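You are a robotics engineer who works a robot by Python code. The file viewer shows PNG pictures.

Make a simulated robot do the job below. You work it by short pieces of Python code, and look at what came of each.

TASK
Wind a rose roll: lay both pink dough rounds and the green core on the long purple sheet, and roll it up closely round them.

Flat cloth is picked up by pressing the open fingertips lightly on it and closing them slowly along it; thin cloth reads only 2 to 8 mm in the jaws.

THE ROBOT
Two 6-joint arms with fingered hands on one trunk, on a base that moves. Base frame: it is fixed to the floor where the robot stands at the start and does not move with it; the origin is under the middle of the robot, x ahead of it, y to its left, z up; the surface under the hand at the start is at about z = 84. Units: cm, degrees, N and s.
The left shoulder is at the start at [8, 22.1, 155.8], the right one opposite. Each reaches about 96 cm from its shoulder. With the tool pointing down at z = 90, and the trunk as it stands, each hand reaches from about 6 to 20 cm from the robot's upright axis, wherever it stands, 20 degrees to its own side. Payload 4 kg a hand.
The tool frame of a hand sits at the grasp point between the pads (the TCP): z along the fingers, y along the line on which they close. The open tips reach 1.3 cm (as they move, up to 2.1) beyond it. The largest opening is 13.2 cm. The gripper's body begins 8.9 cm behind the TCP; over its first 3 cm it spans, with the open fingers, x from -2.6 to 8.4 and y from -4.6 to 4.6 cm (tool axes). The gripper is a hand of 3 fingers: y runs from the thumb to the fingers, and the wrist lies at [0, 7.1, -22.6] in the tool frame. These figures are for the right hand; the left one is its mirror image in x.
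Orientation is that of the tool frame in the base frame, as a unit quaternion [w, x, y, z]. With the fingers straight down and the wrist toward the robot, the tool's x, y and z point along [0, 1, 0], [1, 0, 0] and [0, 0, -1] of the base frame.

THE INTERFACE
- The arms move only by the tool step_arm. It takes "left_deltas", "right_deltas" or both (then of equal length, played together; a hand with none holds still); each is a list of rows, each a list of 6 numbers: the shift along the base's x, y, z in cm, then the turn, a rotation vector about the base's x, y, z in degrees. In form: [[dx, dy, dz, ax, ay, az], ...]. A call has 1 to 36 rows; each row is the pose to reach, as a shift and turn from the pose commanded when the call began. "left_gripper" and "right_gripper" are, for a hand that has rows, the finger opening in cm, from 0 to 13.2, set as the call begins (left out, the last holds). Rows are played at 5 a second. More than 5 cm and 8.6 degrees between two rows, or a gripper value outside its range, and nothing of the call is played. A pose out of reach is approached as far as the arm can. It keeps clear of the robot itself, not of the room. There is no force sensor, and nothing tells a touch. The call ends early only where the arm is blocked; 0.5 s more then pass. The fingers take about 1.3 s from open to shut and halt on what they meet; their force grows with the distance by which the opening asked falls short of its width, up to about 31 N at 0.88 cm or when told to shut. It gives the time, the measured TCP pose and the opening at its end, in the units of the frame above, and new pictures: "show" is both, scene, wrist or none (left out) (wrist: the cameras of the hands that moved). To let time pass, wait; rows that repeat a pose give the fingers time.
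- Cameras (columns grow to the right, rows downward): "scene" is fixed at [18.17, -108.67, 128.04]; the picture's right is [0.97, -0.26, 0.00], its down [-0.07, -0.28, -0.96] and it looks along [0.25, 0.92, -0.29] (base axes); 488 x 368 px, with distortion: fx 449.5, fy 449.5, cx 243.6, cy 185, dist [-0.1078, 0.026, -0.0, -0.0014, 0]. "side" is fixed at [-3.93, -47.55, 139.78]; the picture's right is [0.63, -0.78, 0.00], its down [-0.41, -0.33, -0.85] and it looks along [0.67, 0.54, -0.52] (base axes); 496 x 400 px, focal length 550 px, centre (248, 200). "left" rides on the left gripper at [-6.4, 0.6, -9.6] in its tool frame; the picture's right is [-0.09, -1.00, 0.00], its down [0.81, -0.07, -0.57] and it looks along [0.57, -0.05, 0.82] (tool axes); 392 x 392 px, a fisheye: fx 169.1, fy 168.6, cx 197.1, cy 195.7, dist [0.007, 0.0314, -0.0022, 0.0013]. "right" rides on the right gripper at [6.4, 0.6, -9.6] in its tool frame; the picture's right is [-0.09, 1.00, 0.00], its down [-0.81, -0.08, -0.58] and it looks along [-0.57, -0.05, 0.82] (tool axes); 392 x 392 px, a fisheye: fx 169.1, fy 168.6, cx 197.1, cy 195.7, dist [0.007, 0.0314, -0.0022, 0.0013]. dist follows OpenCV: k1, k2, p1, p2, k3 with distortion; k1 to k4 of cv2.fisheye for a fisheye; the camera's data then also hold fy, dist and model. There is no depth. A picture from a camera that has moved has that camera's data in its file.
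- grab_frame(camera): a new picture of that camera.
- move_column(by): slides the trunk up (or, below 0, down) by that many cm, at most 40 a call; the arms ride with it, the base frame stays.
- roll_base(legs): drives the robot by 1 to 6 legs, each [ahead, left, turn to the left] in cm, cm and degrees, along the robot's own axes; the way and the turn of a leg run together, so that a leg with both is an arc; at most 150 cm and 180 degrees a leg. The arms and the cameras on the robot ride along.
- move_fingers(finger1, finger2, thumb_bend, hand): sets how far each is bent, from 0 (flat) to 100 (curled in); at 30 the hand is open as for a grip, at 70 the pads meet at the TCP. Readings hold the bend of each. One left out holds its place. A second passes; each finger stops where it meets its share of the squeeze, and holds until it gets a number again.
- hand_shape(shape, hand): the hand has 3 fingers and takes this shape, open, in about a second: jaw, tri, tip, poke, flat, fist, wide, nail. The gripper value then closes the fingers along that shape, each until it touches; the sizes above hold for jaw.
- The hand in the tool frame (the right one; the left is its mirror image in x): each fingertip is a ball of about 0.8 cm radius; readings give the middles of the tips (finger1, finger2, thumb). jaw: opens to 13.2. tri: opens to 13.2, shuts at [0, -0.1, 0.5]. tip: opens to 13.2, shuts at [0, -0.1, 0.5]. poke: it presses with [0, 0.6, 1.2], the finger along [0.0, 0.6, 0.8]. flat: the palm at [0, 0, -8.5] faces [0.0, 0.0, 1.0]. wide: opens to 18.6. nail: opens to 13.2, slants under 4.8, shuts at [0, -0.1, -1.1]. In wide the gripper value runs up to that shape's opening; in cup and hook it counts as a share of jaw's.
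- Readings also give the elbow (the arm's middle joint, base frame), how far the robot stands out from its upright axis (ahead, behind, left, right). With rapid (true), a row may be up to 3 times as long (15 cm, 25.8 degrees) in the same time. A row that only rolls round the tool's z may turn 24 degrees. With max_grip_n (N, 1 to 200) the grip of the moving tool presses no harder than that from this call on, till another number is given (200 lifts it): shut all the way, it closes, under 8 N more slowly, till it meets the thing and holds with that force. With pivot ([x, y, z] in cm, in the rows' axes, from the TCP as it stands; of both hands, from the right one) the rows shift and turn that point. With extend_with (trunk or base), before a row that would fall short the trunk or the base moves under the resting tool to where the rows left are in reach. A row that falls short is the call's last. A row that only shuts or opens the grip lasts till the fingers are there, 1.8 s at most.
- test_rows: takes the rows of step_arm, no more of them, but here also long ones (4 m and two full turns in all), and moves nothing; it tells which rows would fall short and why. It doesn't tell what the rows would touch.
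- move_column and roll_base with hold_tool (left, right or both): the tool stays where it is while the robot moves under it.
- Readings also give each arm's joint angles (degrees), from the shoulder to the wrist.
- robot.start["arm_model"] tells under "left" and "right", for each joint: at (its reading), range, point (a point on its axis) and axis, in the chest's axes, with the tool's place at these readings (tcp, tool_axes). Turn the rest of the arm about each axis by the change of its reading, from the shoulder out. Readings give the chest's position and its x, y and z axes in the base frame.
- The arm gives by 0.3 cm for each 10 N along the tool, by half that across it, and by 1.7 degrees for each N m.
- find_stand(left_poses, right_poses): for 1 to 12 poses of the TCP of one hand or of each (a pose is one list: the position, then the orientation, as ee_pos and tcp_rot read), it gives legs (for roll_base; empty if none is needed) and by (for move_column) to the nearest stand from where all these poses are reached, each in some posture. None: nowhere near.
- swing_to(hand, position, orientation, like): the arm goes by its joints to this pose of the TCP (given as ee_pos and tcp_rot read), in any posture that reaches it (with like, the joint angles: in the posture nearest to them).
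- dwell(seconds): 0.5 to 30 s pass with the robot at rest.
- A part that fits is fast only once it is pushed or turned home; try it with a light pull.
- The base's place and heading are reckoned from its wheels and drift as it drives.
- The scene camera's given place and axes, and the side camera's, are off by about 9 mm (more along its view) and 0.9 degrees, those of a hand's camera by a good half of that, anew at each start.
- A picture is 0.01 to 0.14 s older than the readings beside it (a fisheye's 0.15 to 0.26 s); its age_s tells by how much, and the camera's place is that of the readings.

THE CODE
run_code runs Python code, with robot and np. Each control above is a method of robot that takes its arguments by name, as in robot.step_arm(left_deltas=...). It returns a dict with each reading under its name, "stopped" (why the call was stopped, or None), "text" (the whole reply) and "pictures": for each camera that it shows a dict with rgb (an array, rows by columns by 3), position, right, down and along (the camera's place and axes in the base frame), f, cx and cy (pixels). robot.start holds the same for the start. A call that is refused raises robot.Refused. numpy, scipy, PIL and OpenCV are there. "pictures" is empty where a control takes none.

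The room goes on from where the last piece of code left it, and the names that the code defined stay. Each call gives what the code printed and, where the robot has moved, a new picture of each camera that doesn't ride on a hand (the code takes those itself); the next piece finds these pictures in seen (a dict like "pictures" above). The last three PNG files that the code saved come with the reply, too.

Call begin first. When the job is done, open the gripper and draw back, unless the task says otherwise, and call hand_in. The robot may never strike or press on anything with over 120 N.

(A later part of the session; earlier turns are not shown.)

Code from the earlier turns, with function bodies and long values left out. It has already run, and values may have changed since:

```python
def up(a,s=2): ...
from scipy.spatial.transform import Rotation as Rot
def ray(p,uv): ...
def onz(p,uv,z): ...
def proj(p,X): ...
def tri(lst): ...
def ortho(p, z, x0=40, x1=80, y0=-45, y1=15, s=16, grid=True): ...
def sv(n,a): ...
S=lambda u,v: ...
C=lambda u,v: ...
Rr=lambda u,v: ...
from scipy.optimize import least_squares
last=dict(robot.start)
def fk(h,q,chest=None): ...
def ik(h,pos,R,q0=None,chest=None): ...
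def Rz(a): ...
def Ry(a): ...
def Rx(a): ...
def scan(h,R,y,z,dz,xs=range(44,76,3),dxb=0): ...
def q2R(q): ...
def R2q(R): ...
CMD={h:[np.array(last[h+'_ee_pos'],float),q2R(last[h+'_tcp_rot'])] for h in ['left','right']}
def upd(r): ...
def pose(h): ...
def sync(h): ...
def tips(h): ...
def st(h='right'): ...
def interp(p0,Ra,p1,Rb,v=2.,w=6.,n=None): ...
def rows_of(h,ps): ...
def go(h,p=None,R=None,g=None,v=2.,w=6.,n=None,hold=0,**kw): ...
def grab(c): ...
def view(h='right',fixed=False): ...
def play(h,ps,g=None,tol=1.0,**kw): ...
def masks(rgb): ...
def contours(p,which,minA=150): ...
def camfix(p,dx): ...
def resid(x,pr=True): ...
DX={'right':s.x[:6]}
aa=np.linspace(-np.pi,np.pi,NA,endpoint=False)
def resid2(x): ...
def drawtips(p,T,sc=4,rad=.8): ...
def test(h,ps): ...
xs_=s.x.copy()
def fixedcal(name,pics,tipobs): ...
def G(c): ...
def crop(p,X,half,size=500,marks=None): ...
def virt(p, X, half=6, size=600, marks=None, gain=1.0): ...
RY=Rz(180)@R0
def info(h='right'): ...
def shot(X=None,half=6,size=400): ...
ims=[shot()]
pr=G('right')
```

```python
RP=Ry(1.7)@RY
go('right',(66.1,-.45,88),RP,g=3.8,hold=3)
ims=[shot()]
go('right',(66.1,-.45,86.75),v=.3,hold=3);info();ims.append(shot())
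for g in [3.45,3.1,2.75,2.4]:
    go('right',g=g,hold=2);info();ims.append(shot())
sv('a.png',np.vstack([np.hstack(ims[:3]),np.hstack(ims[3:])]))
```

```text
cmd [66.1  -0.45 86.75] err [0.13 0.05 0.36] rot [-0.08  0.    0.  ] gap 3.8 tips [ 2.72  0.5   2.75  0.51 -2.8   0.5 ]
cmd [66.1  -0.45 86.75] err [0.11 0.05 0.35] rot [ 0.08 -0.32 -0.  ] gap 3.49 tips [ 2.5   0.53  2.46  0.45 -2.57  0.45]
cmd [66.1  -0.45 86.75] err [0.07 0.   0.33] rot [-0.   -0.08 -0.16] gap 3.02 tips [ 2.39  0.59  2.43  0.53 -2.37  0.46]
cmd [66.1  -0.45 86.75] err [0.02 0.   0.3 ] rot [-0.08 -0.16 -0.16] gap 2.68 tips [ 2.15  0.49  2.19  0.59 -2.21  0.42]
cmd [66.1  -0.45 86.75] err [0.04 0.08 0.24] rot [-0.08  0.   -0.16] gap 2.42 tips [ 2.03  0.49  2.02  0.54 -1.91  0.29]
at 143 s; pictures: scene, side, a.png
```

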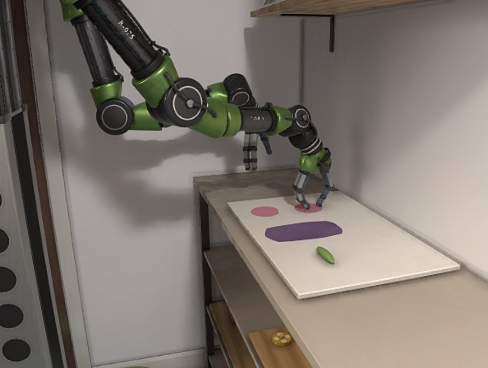

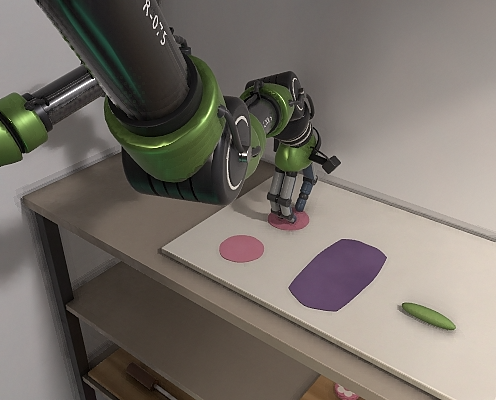

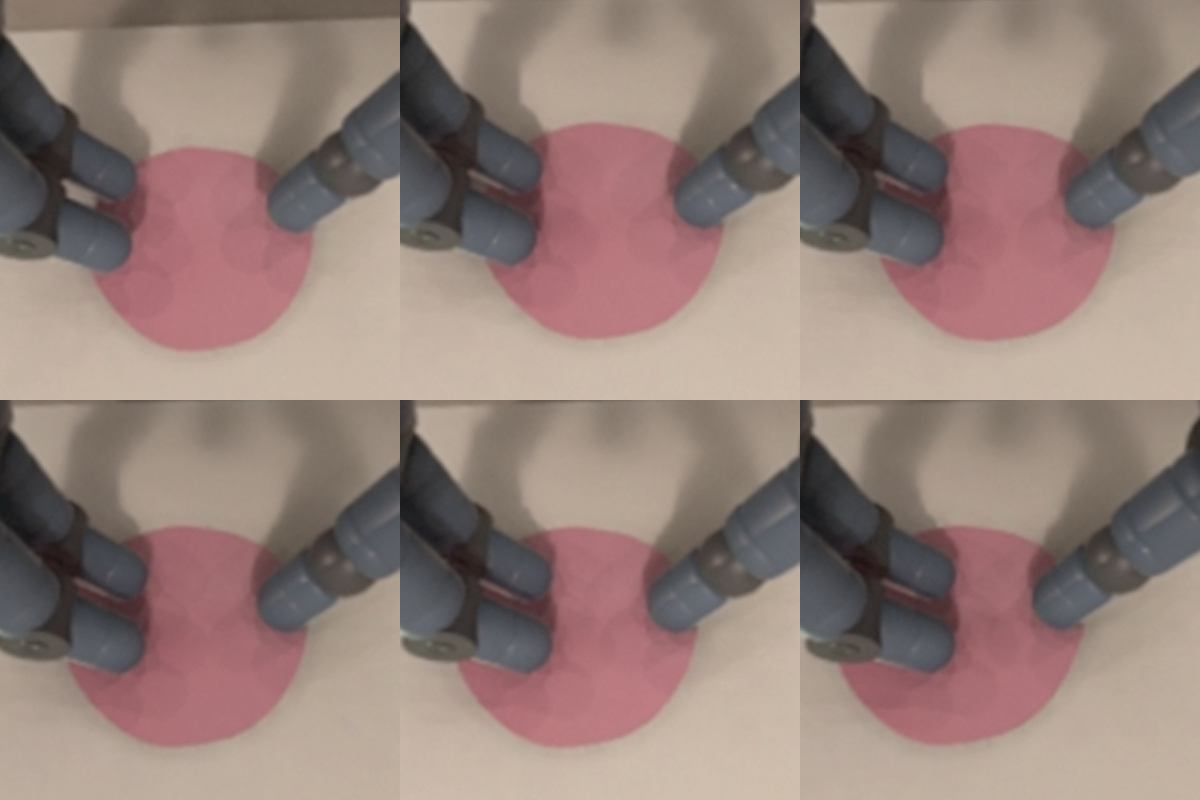

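```python
def circ(p,near,z=85.75):
    best=None
    for c in contours(p,1):
        X=onz(p,c[::4],z)[:,:2]
        if np.linalg.norm(X.mean(0)-near)<4.5:
            r=least_squares(lambda x:np.hypot(X[:,0]-x[0],X[:,1]-x[1])-x[2],[*near,3.65],loss='cauchy',f_scale=.08);best=r.x
    return best
go('right',(66.1,-.45,88.5),v=.4,hold=1)
RP=Ry(0.8)@RY
go('right',(65,-.45,88.5),RP,g=4,hold=3)
c=circ(G('right'),[65,-.5]);print(c)
go('right',(c[0],c[1],87.6),v=1,hold=1)
ims=[shot()]
go('right',(c[0],c[1],86.5),v=.3,hold=3);info();ims.append(shot())
for g in [3.4,2.8,2.2,1.6]:
    go('right',g=g,hold=2);info();ims.append(shot())
sv('a.png',np.vstack([np.hstack(ims[:3]),np.hstack(ims[3:])]))
```

```text
[65.36 -0.36  3.78]
cmd [65.36 -0.36 86.5 ] err [ 0.22 -0.15  0.52] rot [-0.41 -0.4  -0.08] gap 4.01 tips [ 2.78  0.54  2.72  0.51 -2.83  0.39]
cmd [65.36 -0.36 86.5 ] err [-0.    0.03  0.29] rot [-0.16  0.01 -0.08] gap 1.83 tips [ 1.37  0.45  1.39  0.45 -1.39  0.17]
cmd [65.36 -0.36 86.5 ] err [0.12 0.04 0.41] rot [-0.16 -0.15 -0.16] gap 2.87 tips [ 2.29  0.52  2.3   0.45 -2.29  0.42]
cmd [65.36 -0.36 86.5 ] err [ 0.16 -0.01  0.28] rot [-0.16  0.01 -0.16] gap 1.14 tips [ 0.98  0.4   0.92  0.32 -1.    0.19]
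cmd [65.36 -0.36 86.5 ] err [ 0.06 -0.01  0.59] rot [-0.24 -0.07 -0.16] gap 1.5 tips [ 1.66  0.6   1.55  0.53 -1.78  0.4 ]
at 154 s; pictures: scene, side, a.png
```

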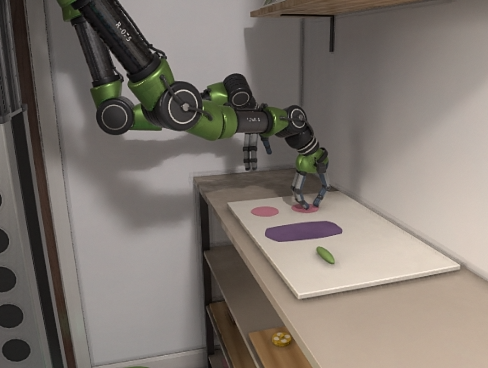

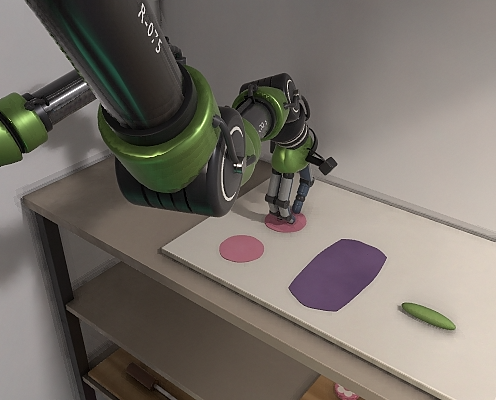

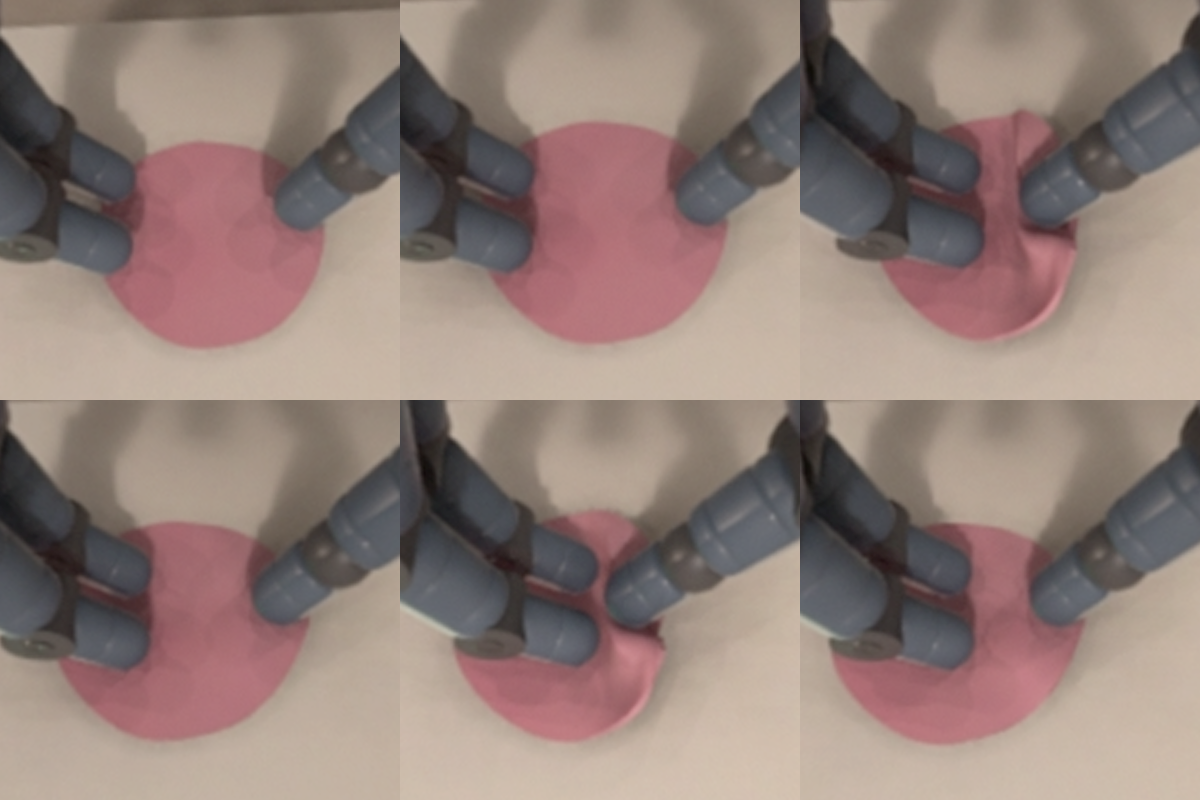

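```python
p0=CMD['right'][0].copy()
go('right',(p0[0],p0[1],88.5),v=.4,hold=1)
go('right',(64.3,-.45,89),RP,g=4,hold=4)
ims=[shot()]
c=circ(G('right'),[64,-.5]);print(c)
go('right',(c[0],c[1],87.6),v=1,hold=1)
go('right',(c[0],c[1],86.6),v=.3,hold=3);info();ims.append(shot())
go('right',g=0,hold=1,max_grip_n=10);info();ims.append(shot())
go('right',hold=3);info();ims.append(shot())
go('right',(c[0],c[1],87.6),v=.3,hold=1);info();ims.append(shot())
go('right',(c[0],c[1],89),v=.5,hold=1);info();ims.append(shot())
sv('a.png',np.vstack([np.hstack(ims[:3]),np.hstack(ims[3:])]))
```

```text
[64.63 -0.35  3.76]
cmd [64.63 -0.35 86.6 ] err [0.1  0.01 0.28] rot [-0.32 -0.15  0.  ] gap 3.95 tips [ 2.8   0.49  2.83  0.55 -2.93  0.39]
cmd [64.63 -0.35 86.6 ] err [0.25 0.02 0.33] rot [-0.32 -0.15  0.  ] gap 1.72 tips [ 1.59  0.44  1.58  0.48 -1.93  0.37]
cmd [64.63 -0.35 86.6 ] err [0.25 0.02 0.33] rot [-0.32 -0.15  0.  ] gap 0.01 tips [ 0.44  0.62  0.26  0.49 -0.79  0.42]
cmd [64.63 -0.35 87.6 ] err [ 0.01  0.02 -0.02] rot [-0.33  0.01 -0.16] gap 0.01 tips [ 0.44  0.62  0.26  0.49 -0.74  0.36]
cmd [64.63 -0.35 89.  ] err [-0.17 -0.14 -0.07] rot [-0.33  0.17 -0.16] gap 0.01 tips [ 0.44  0.62  0.26  0.49 -0.74  0.36]
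at 164 s; pictures: scene, side, a.png
```

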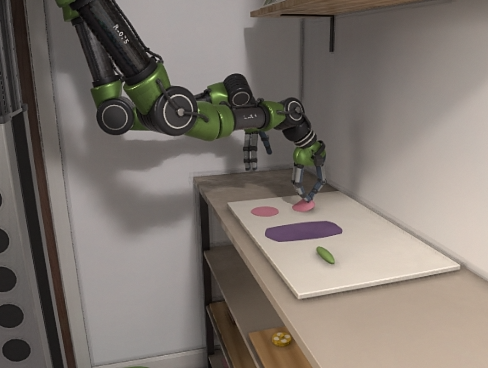

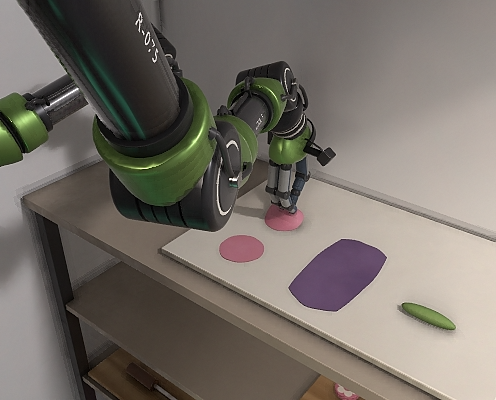

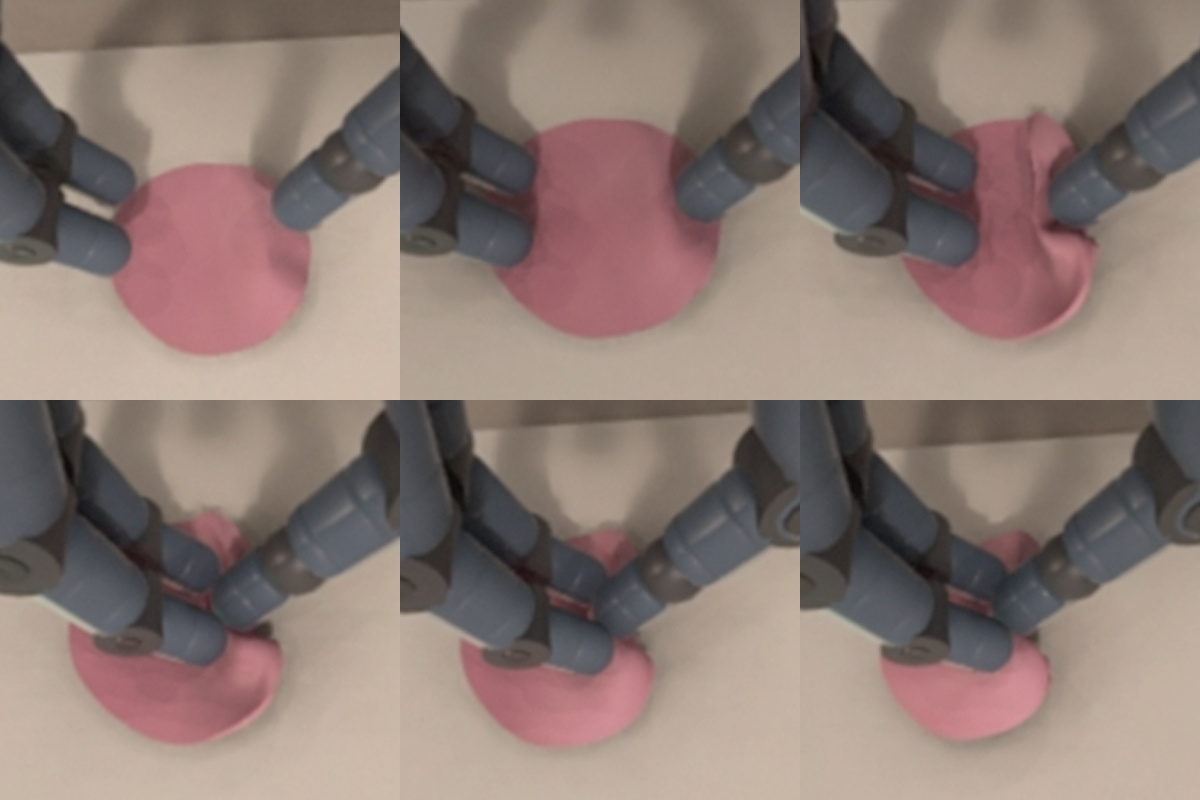

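```python
go('right',(64.6,-.35,93.5),v=.8,hold=2);info()
ims=[shot(CMD['right'][0]-[0,0,1.5],6,500)]
go('right',(60.4,-15.5,93.5),v=1.2,hold=3);info()
ims.append(shot(CMD['right'][0]-[0,0,3],8,500))
ims.append(virt(G('scene'),CMD['right'][0]-[0,0,3],10,500,gain=1.3)['rgb'])
sv('a.png',np.hstack(ims))
```

```text
cmd [64.6  -0.35 93.5 ] err [-0.03 -0.1  -0.05] rot [-0.33  0.01 -0.16] gap 0.01 tips [ 0.44  0.62  0.26  0.49 -0.74  0.36]
cmd [ 60.4 -15.5  93.5] err [-0.1  -0.16  0.17] rot [-0.16  0.01 -0.16] gap 0.01 tips [ 0.44  0.62  0.26  0.49 -0.74  0.36]
at 169 s; pictures: scene, side, a.png
```

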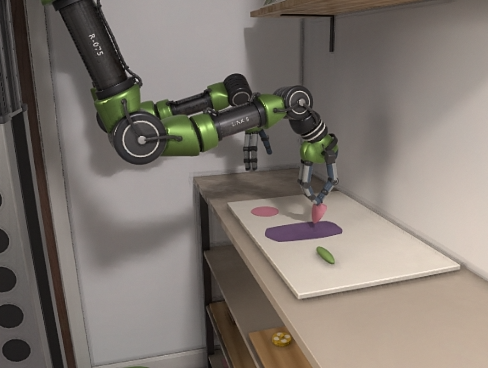

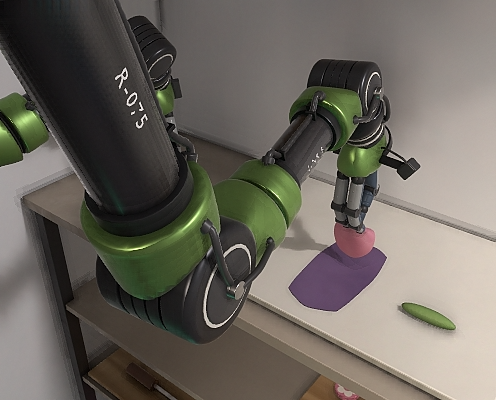

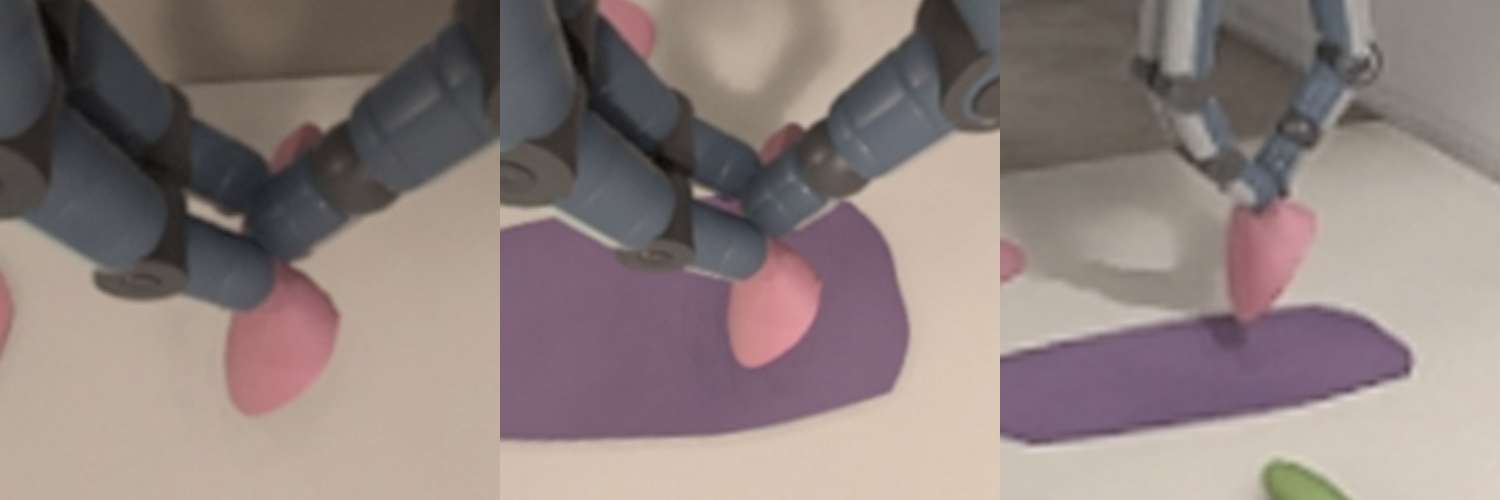

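```python
def duo(X=None,h1=7,h2=8,size=400):
    X=CMD['right'][0] if X is None else np.array(X,float)
    return np.vstack([shot(X,h1,size),virt(G('scene'),X,h2,size,gain=1.3)['rgb'][size//5:size*4//5]])
go('right',(55.8,-15.5,93),v=1,hold=3)
ims=[]
for p in [(56.4,-15.5,91.6),(58,-15.5,90.3),(59.5,-15.5,88.9),(60.5,-15.5,87.6)]:
    go('right',p,v=.4,hold=2);ims.append(duo((58.5,-15.5,87.5)))
sv('a.png',np.hstack(ims))
```

```text
at 178 s; pictures: scene, side, a.png
```

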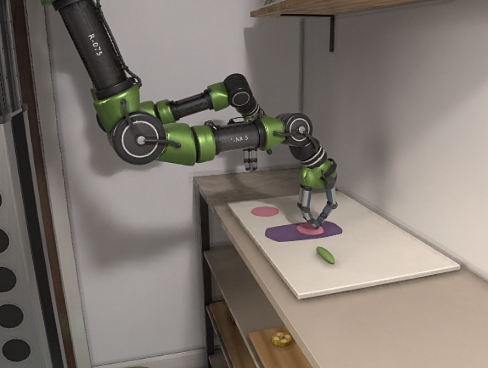

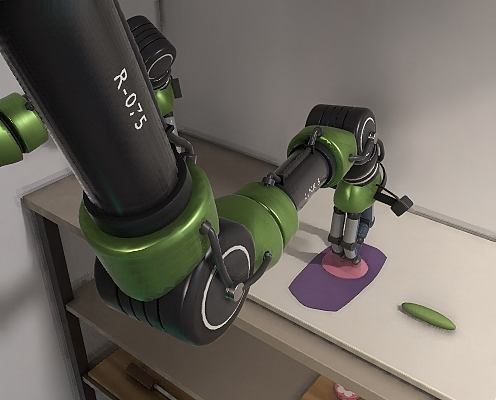

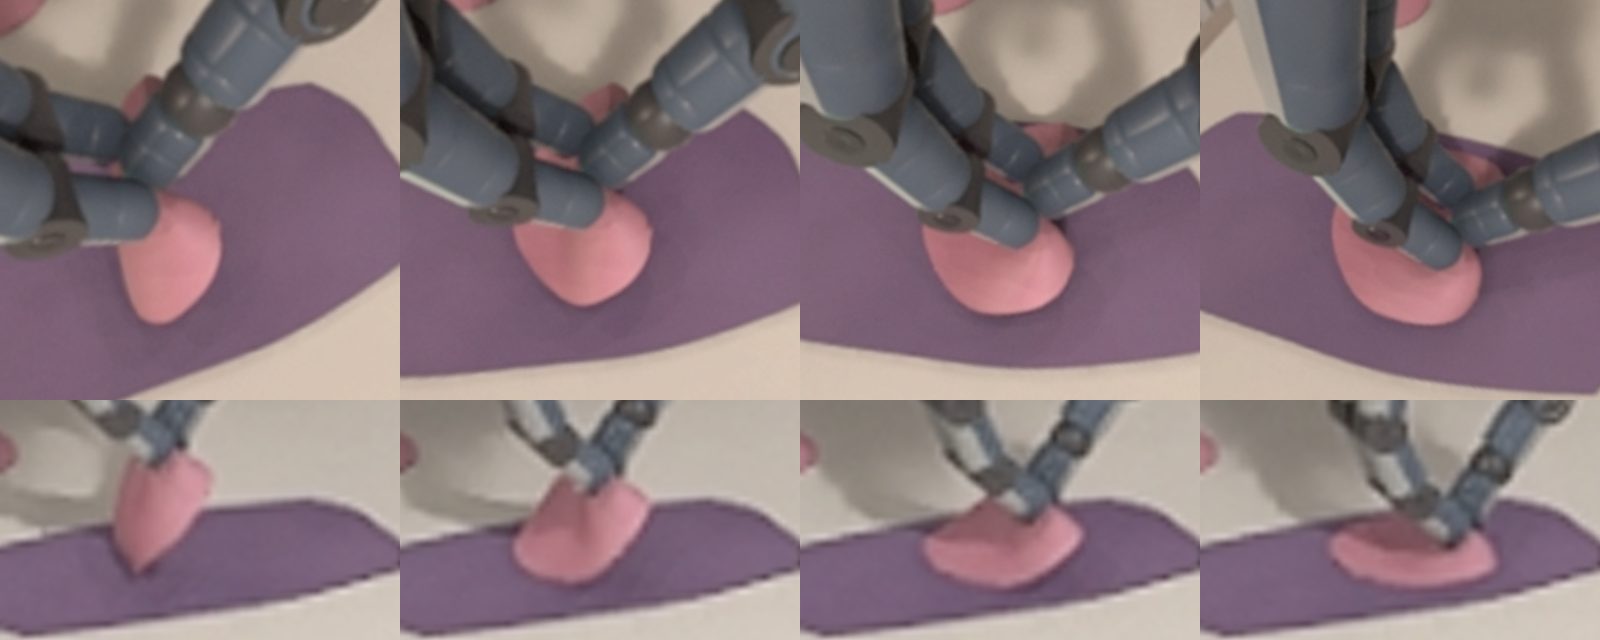

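```python
go('right',(60.6,-15.5,87.35),v=.3,hold=1)
ims=[]
for g in [1.0,2.2,3.6]:
    go('right',g=g,hold=3);info();ims.append(duo((60,-15.5,86.5)))
go('right',(60.6,-15.5,91),v=.6,hold=2,g=3.6)
go('right',(58.6,-15.5,93),g=8,hold=3);ims.append(duo((60,-15.5,86.5)))
sv('a.png',np.hstack(ims))
pr=G('right');sv('b.png',ortho(pr,85.9,43,72,-26,-4,s=28))
```

```text
cmd [ 60.6  -15.5   87.35] err [-0.03  0.06 -0.01] rot [-0.33  0.01 -0.16] gap 1.04 tips [ 1.32  0.53  1.28  0.44 -1.41  0.39]
cmd [ 60.6  -15.5   87.35] err [-0.03  0.06 -0.01] rot [-0.33  0.01 -0.16] gap 2.18 tips [ 1.94  0.51  1.95  0.54 -1.97  0.4 ]
cmd [ 60.6  -15.5   87.35] err [-0.03  0.06 -0.01] rot [-0.33  0.01 -0.16] gap 3.54 tips [ 2.55  0.47  2.52  0.48 -2.72  0.39]
at 186 s; pictures: scene, side, a.png, b.png
```

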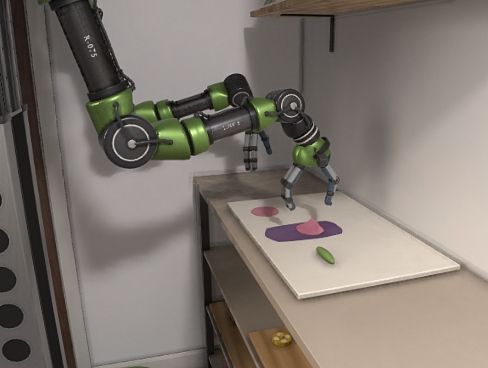

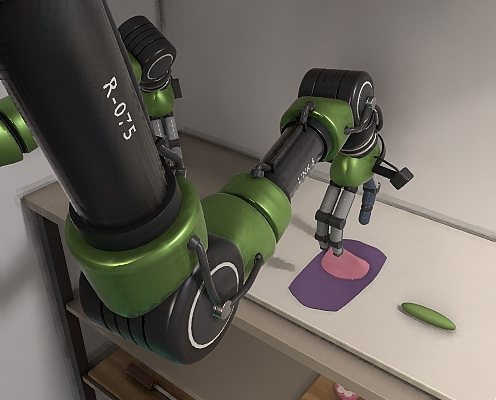

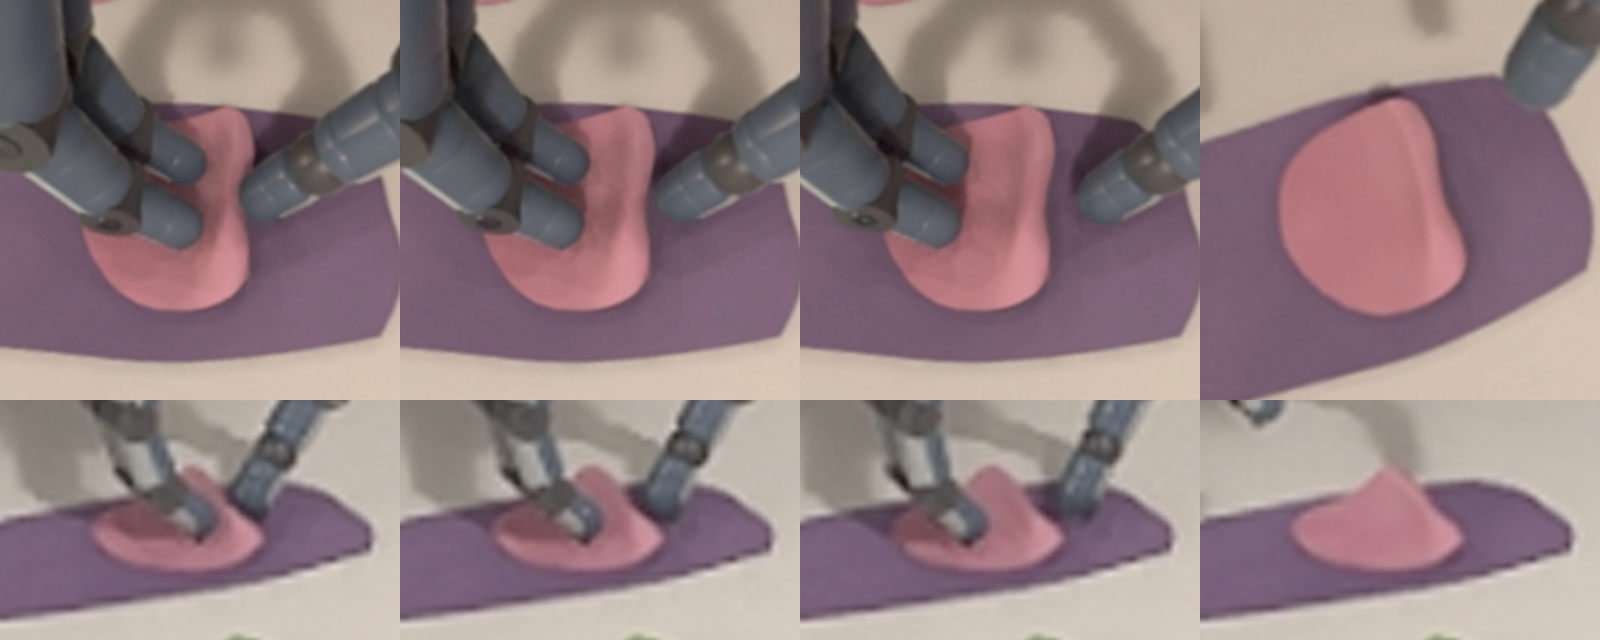

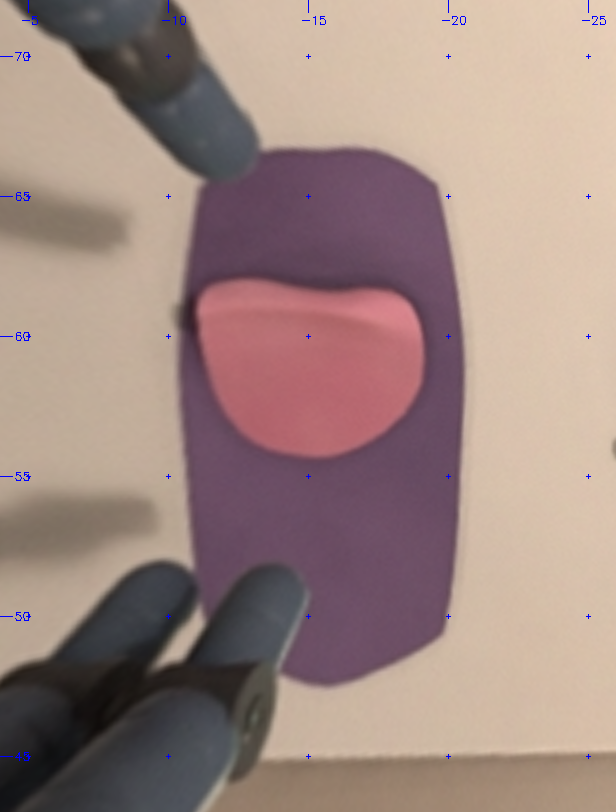

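```python
RV=Rx(40)@RY
print(RV[:,2])
ps=[(np.array([60,-19,92.]),Rx(20)@RY),(np.array([60.5,-19.5,89.5]),RV)]
t=test('right',ps);print(t)
if 'every row' in t:
    for p,R in ps: go('right',p,R,g=10)
    go('right',hold=2);st()
    pr=G('right');print(pr['position'])
    sv('a.png',virt(pr,(60,-15.5,86.3),6,800,gain=1.3)['rgb'])
```

```text
[ 0.    0.64 -0.77]
right hand would fall short: row 1, 2 (row 1: joint 6 at its end (1 is at the shoulder); short by 3.2 cm and 16.0 degrees; another posture of the arm reaches the last pose; with extend_with the robot looks for a place from which the rows are in reach)
right fingertips at the last pose, as now bent (base frame): [[55.7, -20.1, 88.3], [55.8, -18.3, 89.9], [65.4, -19.2, 89.2]]
at 186 s; pictures: scene, side
```

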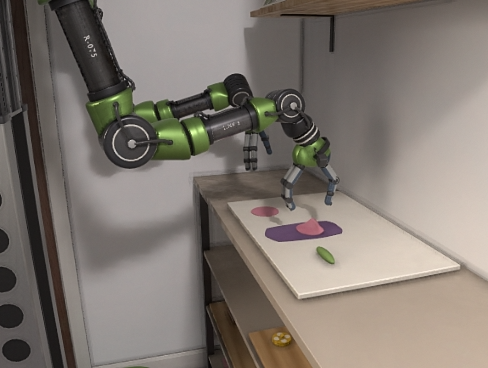

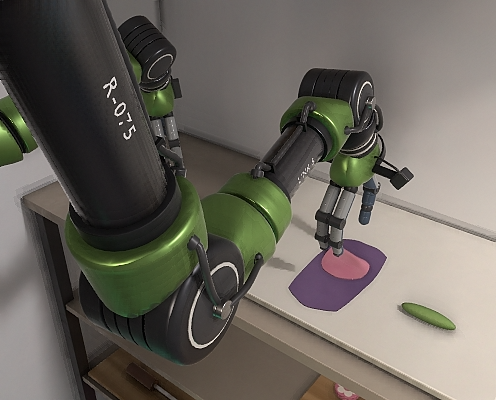

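```python
st('left');st('right')
CAML=np.array([-6.4,.6,-9.6])
def ikm(h,pos,R,seeds=None):
    out=[]
    for q0 in (seeds or [last[h+'_joint angles']])+[[0,30,0,60,a,b,c] for a in(-100,0,100) for b in(-60,40) for c in(-120,0,120)]:
        q,e=ik(h,np.array(pos,float),R,q0)
        if e<.05 and not any(np.abs(q-o).max()<3 for o in out): out.append(q)
    return out
for yaw in [-180,-165,-150]:
  for tilt in [30,50,70]:
    R=Rz(yaw+180)@Rx(-tilt)@RY
    for pos in [(57,-5,92)]:
        print(yaw,tilt,'cam',np.array(pos)+R@CAML,'wrist',np.array(pos)+R@[0,7.1,-22.6],[q.round(0) for q in ikm('left',pos,R)])
```

```text
left t 185.6 pos [57.85 22.01 95.05] err [-0.03 -0.1  -0.27] roterr [-0.1   0.4  -0.01] gap 13.18 bend [30.0, 30.0, 30.0] q [  -8.    6.    0.  100.  -36.  -75. -120.]
   tips [52.31 17.15 93.6 ] [54.14 15.56 93.93] [62.69 27.76 95.45]
right t 185.6 pos [ 58.57 -15.62  92.91] err [-0.03 -0.12 -0.09] roterr [-0.33  0.17 -0.16] gap 8.0 bend [46.0, 46.0, 46.0] q [  -9.    9.    0.   94.   -6.  -65. -171.]
   tips [ 53.72 -16.83  92.49] [ 53.93 -14.4   92.48] [ 63.49 -15.58  92.32]
-180 30 cam [56.4   5.34 97.11] wrist [ 49.9    6.3  111.57] [array([ -21.,   11.,    0.,   86.,   10.,  -49., -152.])]
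-180 50 cam [56.4   6.47 93.27] wrist [ 49.9   12.31 106.53] [array([ -13.,    8.,    0.,   80.,   42.,  -39., -169.]), array([ -13.,    8.,    0.,   80., -138.,   39.,   11.])]
-180 70 cam [56.4   6.21 89.27] wrist [49.9  16.24 99.73] [array([ -8.,  10.,   0.,  66., -97.,  39., -16.]), array([ -8.,  10.,   0.,  66.,  83., -39., 164.])]
-165 30 cam [53.74  4.83 97.11] wrist [ 47.22   4.08 111.57] [array([ -25.,    8.,    0.,   89.,   -9.,  -49., -126.])]
-165 50 cam [53.45  5.92 93.27] wrist [ 45.66   9.89 106.53] [array([ -18.,    3.,    0.,   87.,   16.,  -31., -137.]), array([ -18.,    3.,    0.,   87., -164.,   31.,   43.])]
-165 70 cam [53.52  5.67 89.27] wrist [44.65 13.68 99.73] [array([ -13.,    2.,    0.,   76., -102.,   20.,   -6.])]
-150 30 cam [51.31  3.66 97.11] wrist [ 45.2    1.24 111.57] [array([ -29.,    7.,    0.,   90.,  -26.,  -55., -103.]), array([-29.,   7.,   0.,  90., 154.,  55.,  77.])]
-150 50 cam [50.75  4.63 93.27] wrist [ 42.19   6.44 106.53] [array([-24.,  -0.,   0.,  90., -20., -32., -95.]), array([-24.,  -0.,   0.,  90., 160.,  32.,  85.])]
-150 70 cam [50.88  4.41 89.27] wrist [40.23  9.84 99.73] [array([-21.,  -3.,   0.,  82., -31.,  -5., -71.]), array([-21.,  -3.,   0.,  82., 149.,   5., 109.])]
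at 186 s; pictures: none, as the robot has not moved
```

```python
RL=Rz(15)@Rx(-52)@RY
ps=[(np.array([57,10,96.]),Rz(25)@Rx(-10)@RY),(np.array([58,1,94.]),Rz(20)@Rx(-35)@RY),(np.array([59,-5.5,91.5]),RL)]
t=test('left',ps);print(t)
VL=[]
if 'every row' in t:
    go('right',(58.6,-22,95),Rz(-10)@RY,g=4)
    for p,R in ps:
        go('left',p,R,hold=2);robot.dwell(seconds=.5);VL.append(grab('left'))
    st('left')
    sv('a.png',np.hstack([up(p['rgb'],1.3) for p in VL]))
    sv('b.png',virt(VL[-1],(58,-15.5,86.3),11,900,gain=1.3)['rgb'][250:650])
```

```text
every row is in reach
left fingertips at the last pose, as now bent (base frame): [[51.8, -7.2, 90.1], [52.2, -8.6, 91.9], [66.4, -4.0, 91.0]]
left t 193.1 pos [59.02 -5.76 91.32] err [ 0.02 -0.26 -0.18] roterr [ 0.17  0.1  -0.21] gap 13.18 bend [30.0, 30.0, 30.0] q [ -18.    5.    0.   82.   21.  -27. -141.]
   tips [51.77 -7.27 90.03] [52.14 -8.73 91.96] [66.38 -4.18 91.06]
at 194 s; pictures: scene, side, a.png, b.png
```

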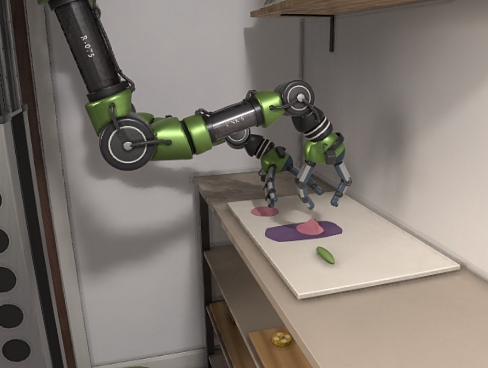

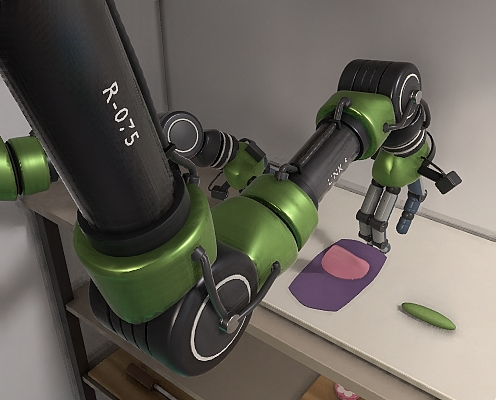

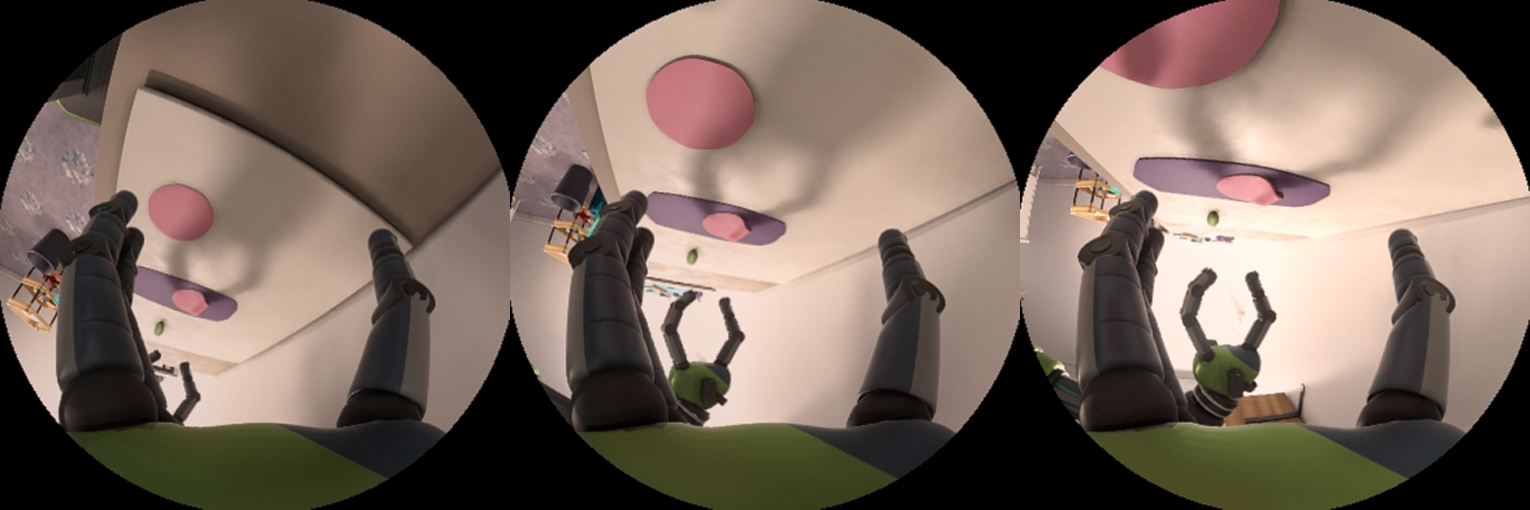

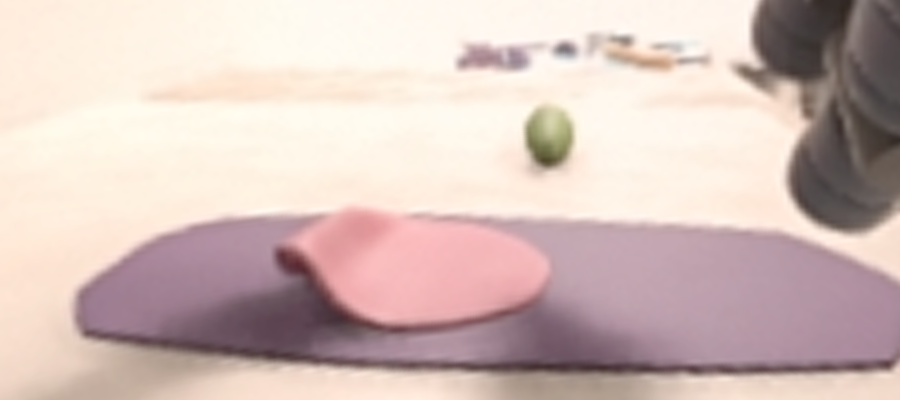

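```python
def leftcal(pics):
    ob=[]
    for p in pics:
        for which in [0,1]:
            for c in contours(p,which,60):
                c=c[::4];c=c[np.hypot(c[:,0]-197,c[:,1]-196)<185];m=onz(p,c,85.8).mean(0)
                if which==0 and np.hypot(m[0]-58,m[1]+15.5)<6: ob.append((p,0,c))
                if which==1 and np.hypot(m[0]-52.8,m[1]+.8)<5: ob.append((p,1,c))
    def f(x):
        out=[]
        for p,k,c in ob:
            X=onz(camfix(p,x),c,85.72)
            if k==0:
                dd=X[:,:2]-[57.5,-15.3];a=np.arctan2(dd[:,1]*2,dd[:,0]);r=np.hypot(dd[:,0],dd[:,1]*2)
                out.append((r-np.interp(a,aa,xs_[13:],period=2*np.pi))*.5)
            else:
                cc=xs_[7:10];out.append(np.hypot(X[:,0]-cc[0],X[:,1]-cc[1])-cc[2]-.05)
        return np.r_[np.concatenate(out),x*.8]
    r=least_squares(f,np.zeros(6),loss='cauchy',f_scale=.15);print(len(ob),r.x,np.median(abs(r.fun)));return r.x
DX['left']=leftcal(VL)
def lview(X,half=5,size=400,marks=None,gain=.9):
    return virt(G('left'),X,half,size,marks,gain)['rgb'][:,::-1]   # mirrored: +x to the right
def duo(X=None,h1=6,h2=5,size=400):
    X=CMD['right'][0] if X is None else np.array(X,float)
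    return np.vstack([shot(X,h1,size),lview(X+[0,0,.7],h2,size)[size//8:size*7//8]])
go('right',(59.9,-15.3,90),RP,g=1.2,hold=3)
ims=[]
for p in [(59.9,-15.3,88.4),(59.7,-15.3,87.8),(59.3,-15.3,87.2)]:
    go('right',p,v=.25,hold=2);info();ims.append(duo((60,-15.5,86.3)))
go('right',(59.3,-15.3,89.5),v=.5,hold=2);ims.append(duo((60,-15.5,86.3)))
sv('a.png',np.hstack(ims))
```

```text
5 [-0.17  1.07  0.4   0.16  0.85  0.27] 0.07187695750043846
cmd [ 59.9 -15.3  88.4] err [ 0.04 -0.04  0.05] rot [-0.    0.33 -0.24] gap 1.14 tips [ 1.46  0.62  1.34  0.41 -1.48  0.39]
cmd [ 59.7 -15.3  87.8] err [-0.08  0.02 -0.01] rot [-0.    0.33 -0.24] gap 1.14 tips [ 1.46  0.62  1.34  0.41 -1.48  0.39]
cmd [ 59.3 -15.3  87.2] err [-0.01 -0.08  0.06] rot [-0.08 -0.07  0.16] gap 1.19 tips [ 1.46  0.62  1.34  0.41 -1.66  0.33]
at 201 s; pictures: scene, side, a.png
```

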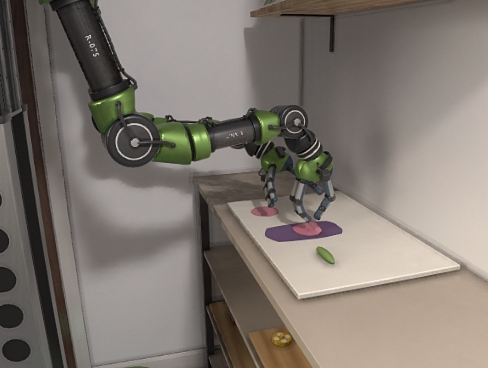

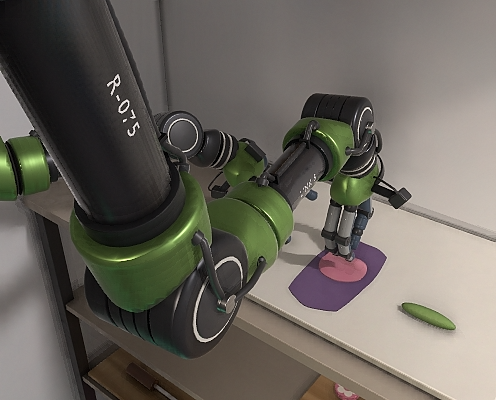

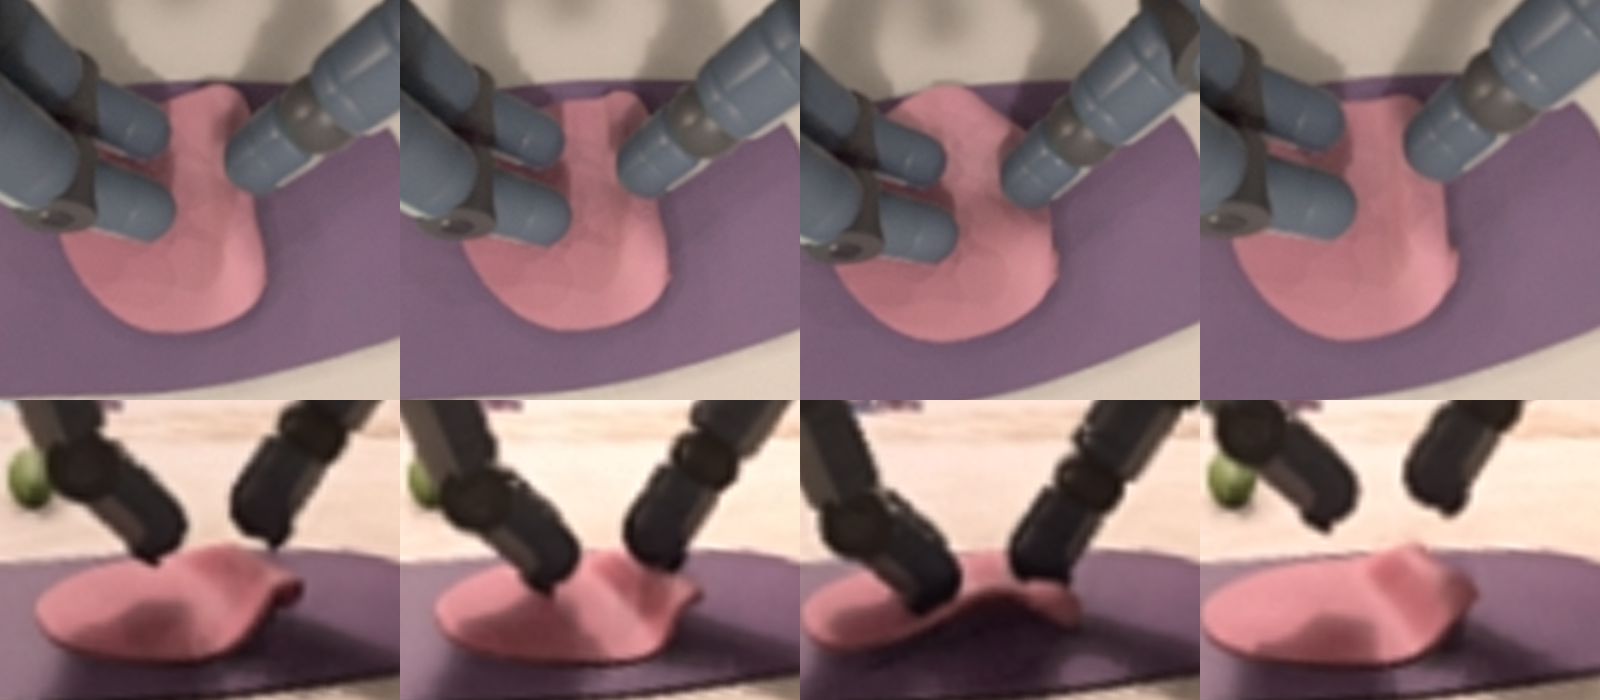

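```python
go('right',(58,-19,94),Rz(-8)@RY,hold=1)
RL2=Rz(3)@Rx(-52)@RY
ps=[(np.array([70,-8,91.]),RL2)]
t=test('left',ps);print(t)
if 'every row' in t:
    go('left',*ps[0],g=11,hold=3);st('left')
    robot.dwell(seconds=.5)
    sv('a.png',lview((60,-15.5,86.5),5,800)[200:600])
    sv('b.png',ortho(G('right'),85.9,46,70,-24,-7,s=32))
```

```text
left hand would fall short: row 1 (row 1: joint 6 at its end (1 is at the shoulder); short by 2.6 cm and 3.0 degrees; another posture of the arm reaches the last pose; with extend_with the robot looks for a place from which the rows are in reach)
left fingertips at the last pose, as now bent (base frame): [[62.6, -8.1, 89.6], [62.7, -9.6, 91.4], [77.5, -8.1, 90.5]]
at 202 s; pictures: scene, side
```

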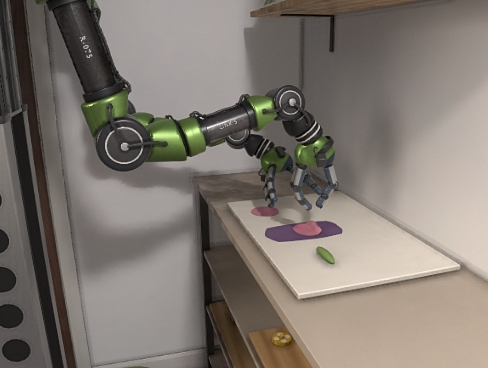

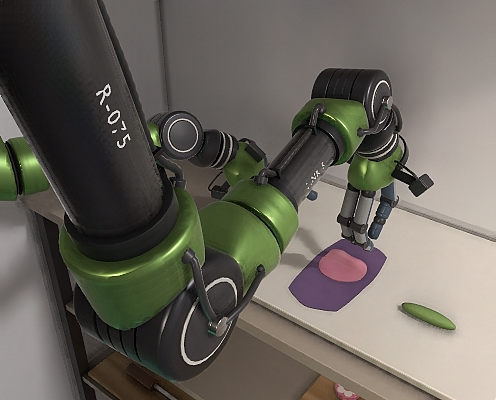

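```python
RL2=Rz(14)@Rx(-52)@RY
ps=[(np.array([72,-8,91.]),RL2)]
t=test('left',ps);print(t)
if 'every row' in t:
    go('left',*ps[0],g=10,hold=3);st('left')
    robot.dwell(seconds=.5)
    sv('a.png',lview((60,-15.5,86.5),5,800)[200:600])
go('right',g=9,hold=4)
sv('b.png',ortho(G('right'),85.9,46,70,-24,-7,s=32))
```

```text
every row is in reach
left fingertips at the last pose, as now bent (base frame): [[64.8, -9.5, 89.6], [65.1, -11.0, 91.4], [79.4, -6.6, 90.5]]
left t 205.5 pos [71.96 -8.1  90.9 ] err [-0.04 -0.1  -0.1 ] roterr [-0.11  0.33 -0.33] gap 9.82 bend [40.0, 40.0, 40.0] q [ -15.   31.    0.   44.   43.  -18. -165.]
   tips [66.26 -9.11 89.66] [ 66.66 -10.52  91.53] [77.74 -7.01 90.61]
at 208 s; pictures: scene, side, a.png, b.png
```

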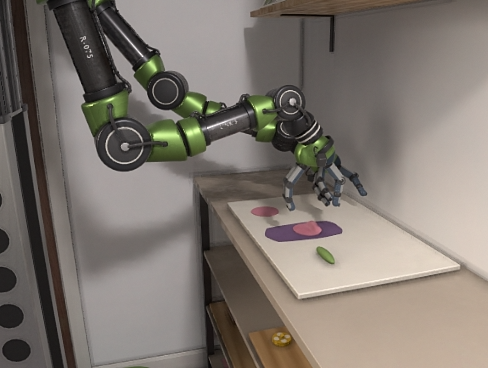

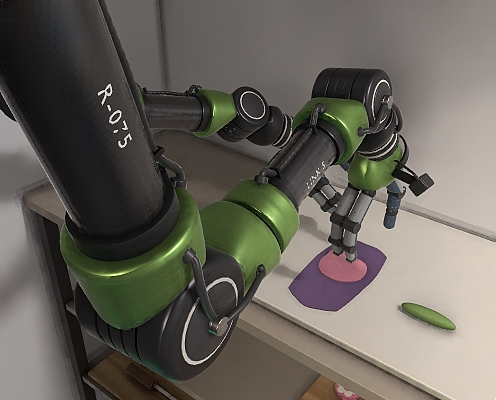

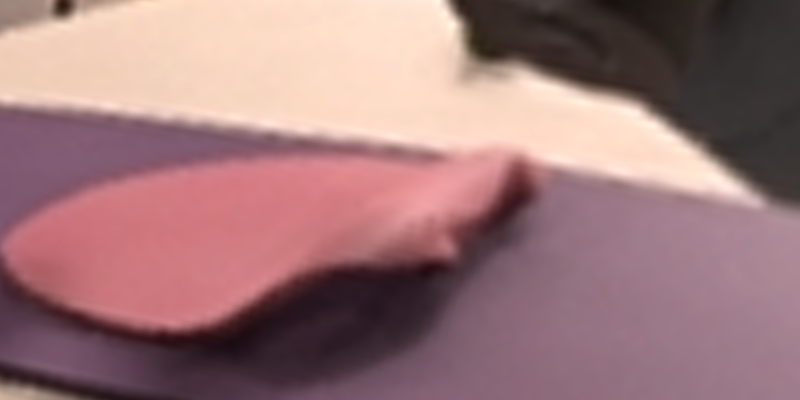

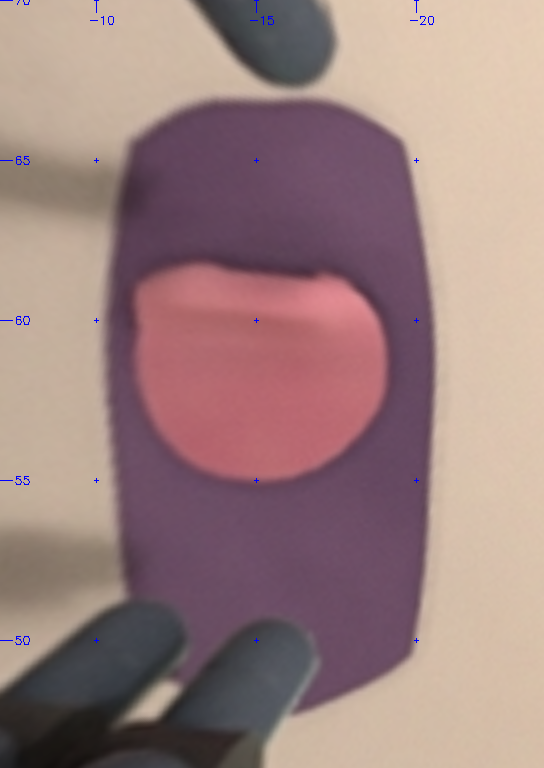

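```python
go('left',(63,-5.5,91.2),RL,g=13.2,hold=1)
RT=Ry(10)@RY
def tiptool(g): return np.array([[1.2,g/2+.8,.5],[-1.2,g/2+.8,.5],[0,-g/2-.9,.4]])
def at_thumb(X,R,g): return np.array(X,float)-R@tiptool(g)[2]
def at_fing(X,R,g): return np.array(X,float)-R@tiptool(g)[:2].mean(0)
g=2.0
go('right',at_thumb((61.2,-15,89),RT,g),RT,g=g,hold=4)
ims=[]
for X in [(61.2,-15,86.95),(60.2,-15,86.85),(59.2,-15,86.75)]:
    go('right',at_thumb(X,RT,g),v=.25,hold=2);info();ims.append(duo((59.5,-15.5,86.3)))
go('right',CMD['right'][0]+[0,0,3],v=.5,hold=2);ims.append(duo((59.5,-15.5,86.3)))
sv('a.png',np.hstack(ims))
```

```text
cmd [ 59.4  -15.    87.67] err [-0.09 -0.15  0.14] rot [-0.09 -0.02 -0.07] gap 2.05 tips [ 1.76  0.51  1.78  0.44 -1.88  0.4 ]
cmd [ 58.4  -15.    87.57] err [ 0.   -0.05  0.08] rot [-0.01 -0.1  -0.08] gap 1.82 tips [ 1.76  0.51  1.78  0.44 -1.91  0.54]
cmd [ 57.4  -15.    87.47] err [ 0.06 -0.17  0.06] rot [-0.01 -0.1  -0.08] gap 1.85 tips [ 1.76  0.51  1.78  0.44 -1.91  0.54]
at 219 s; pictures: scene, side, a.png
```

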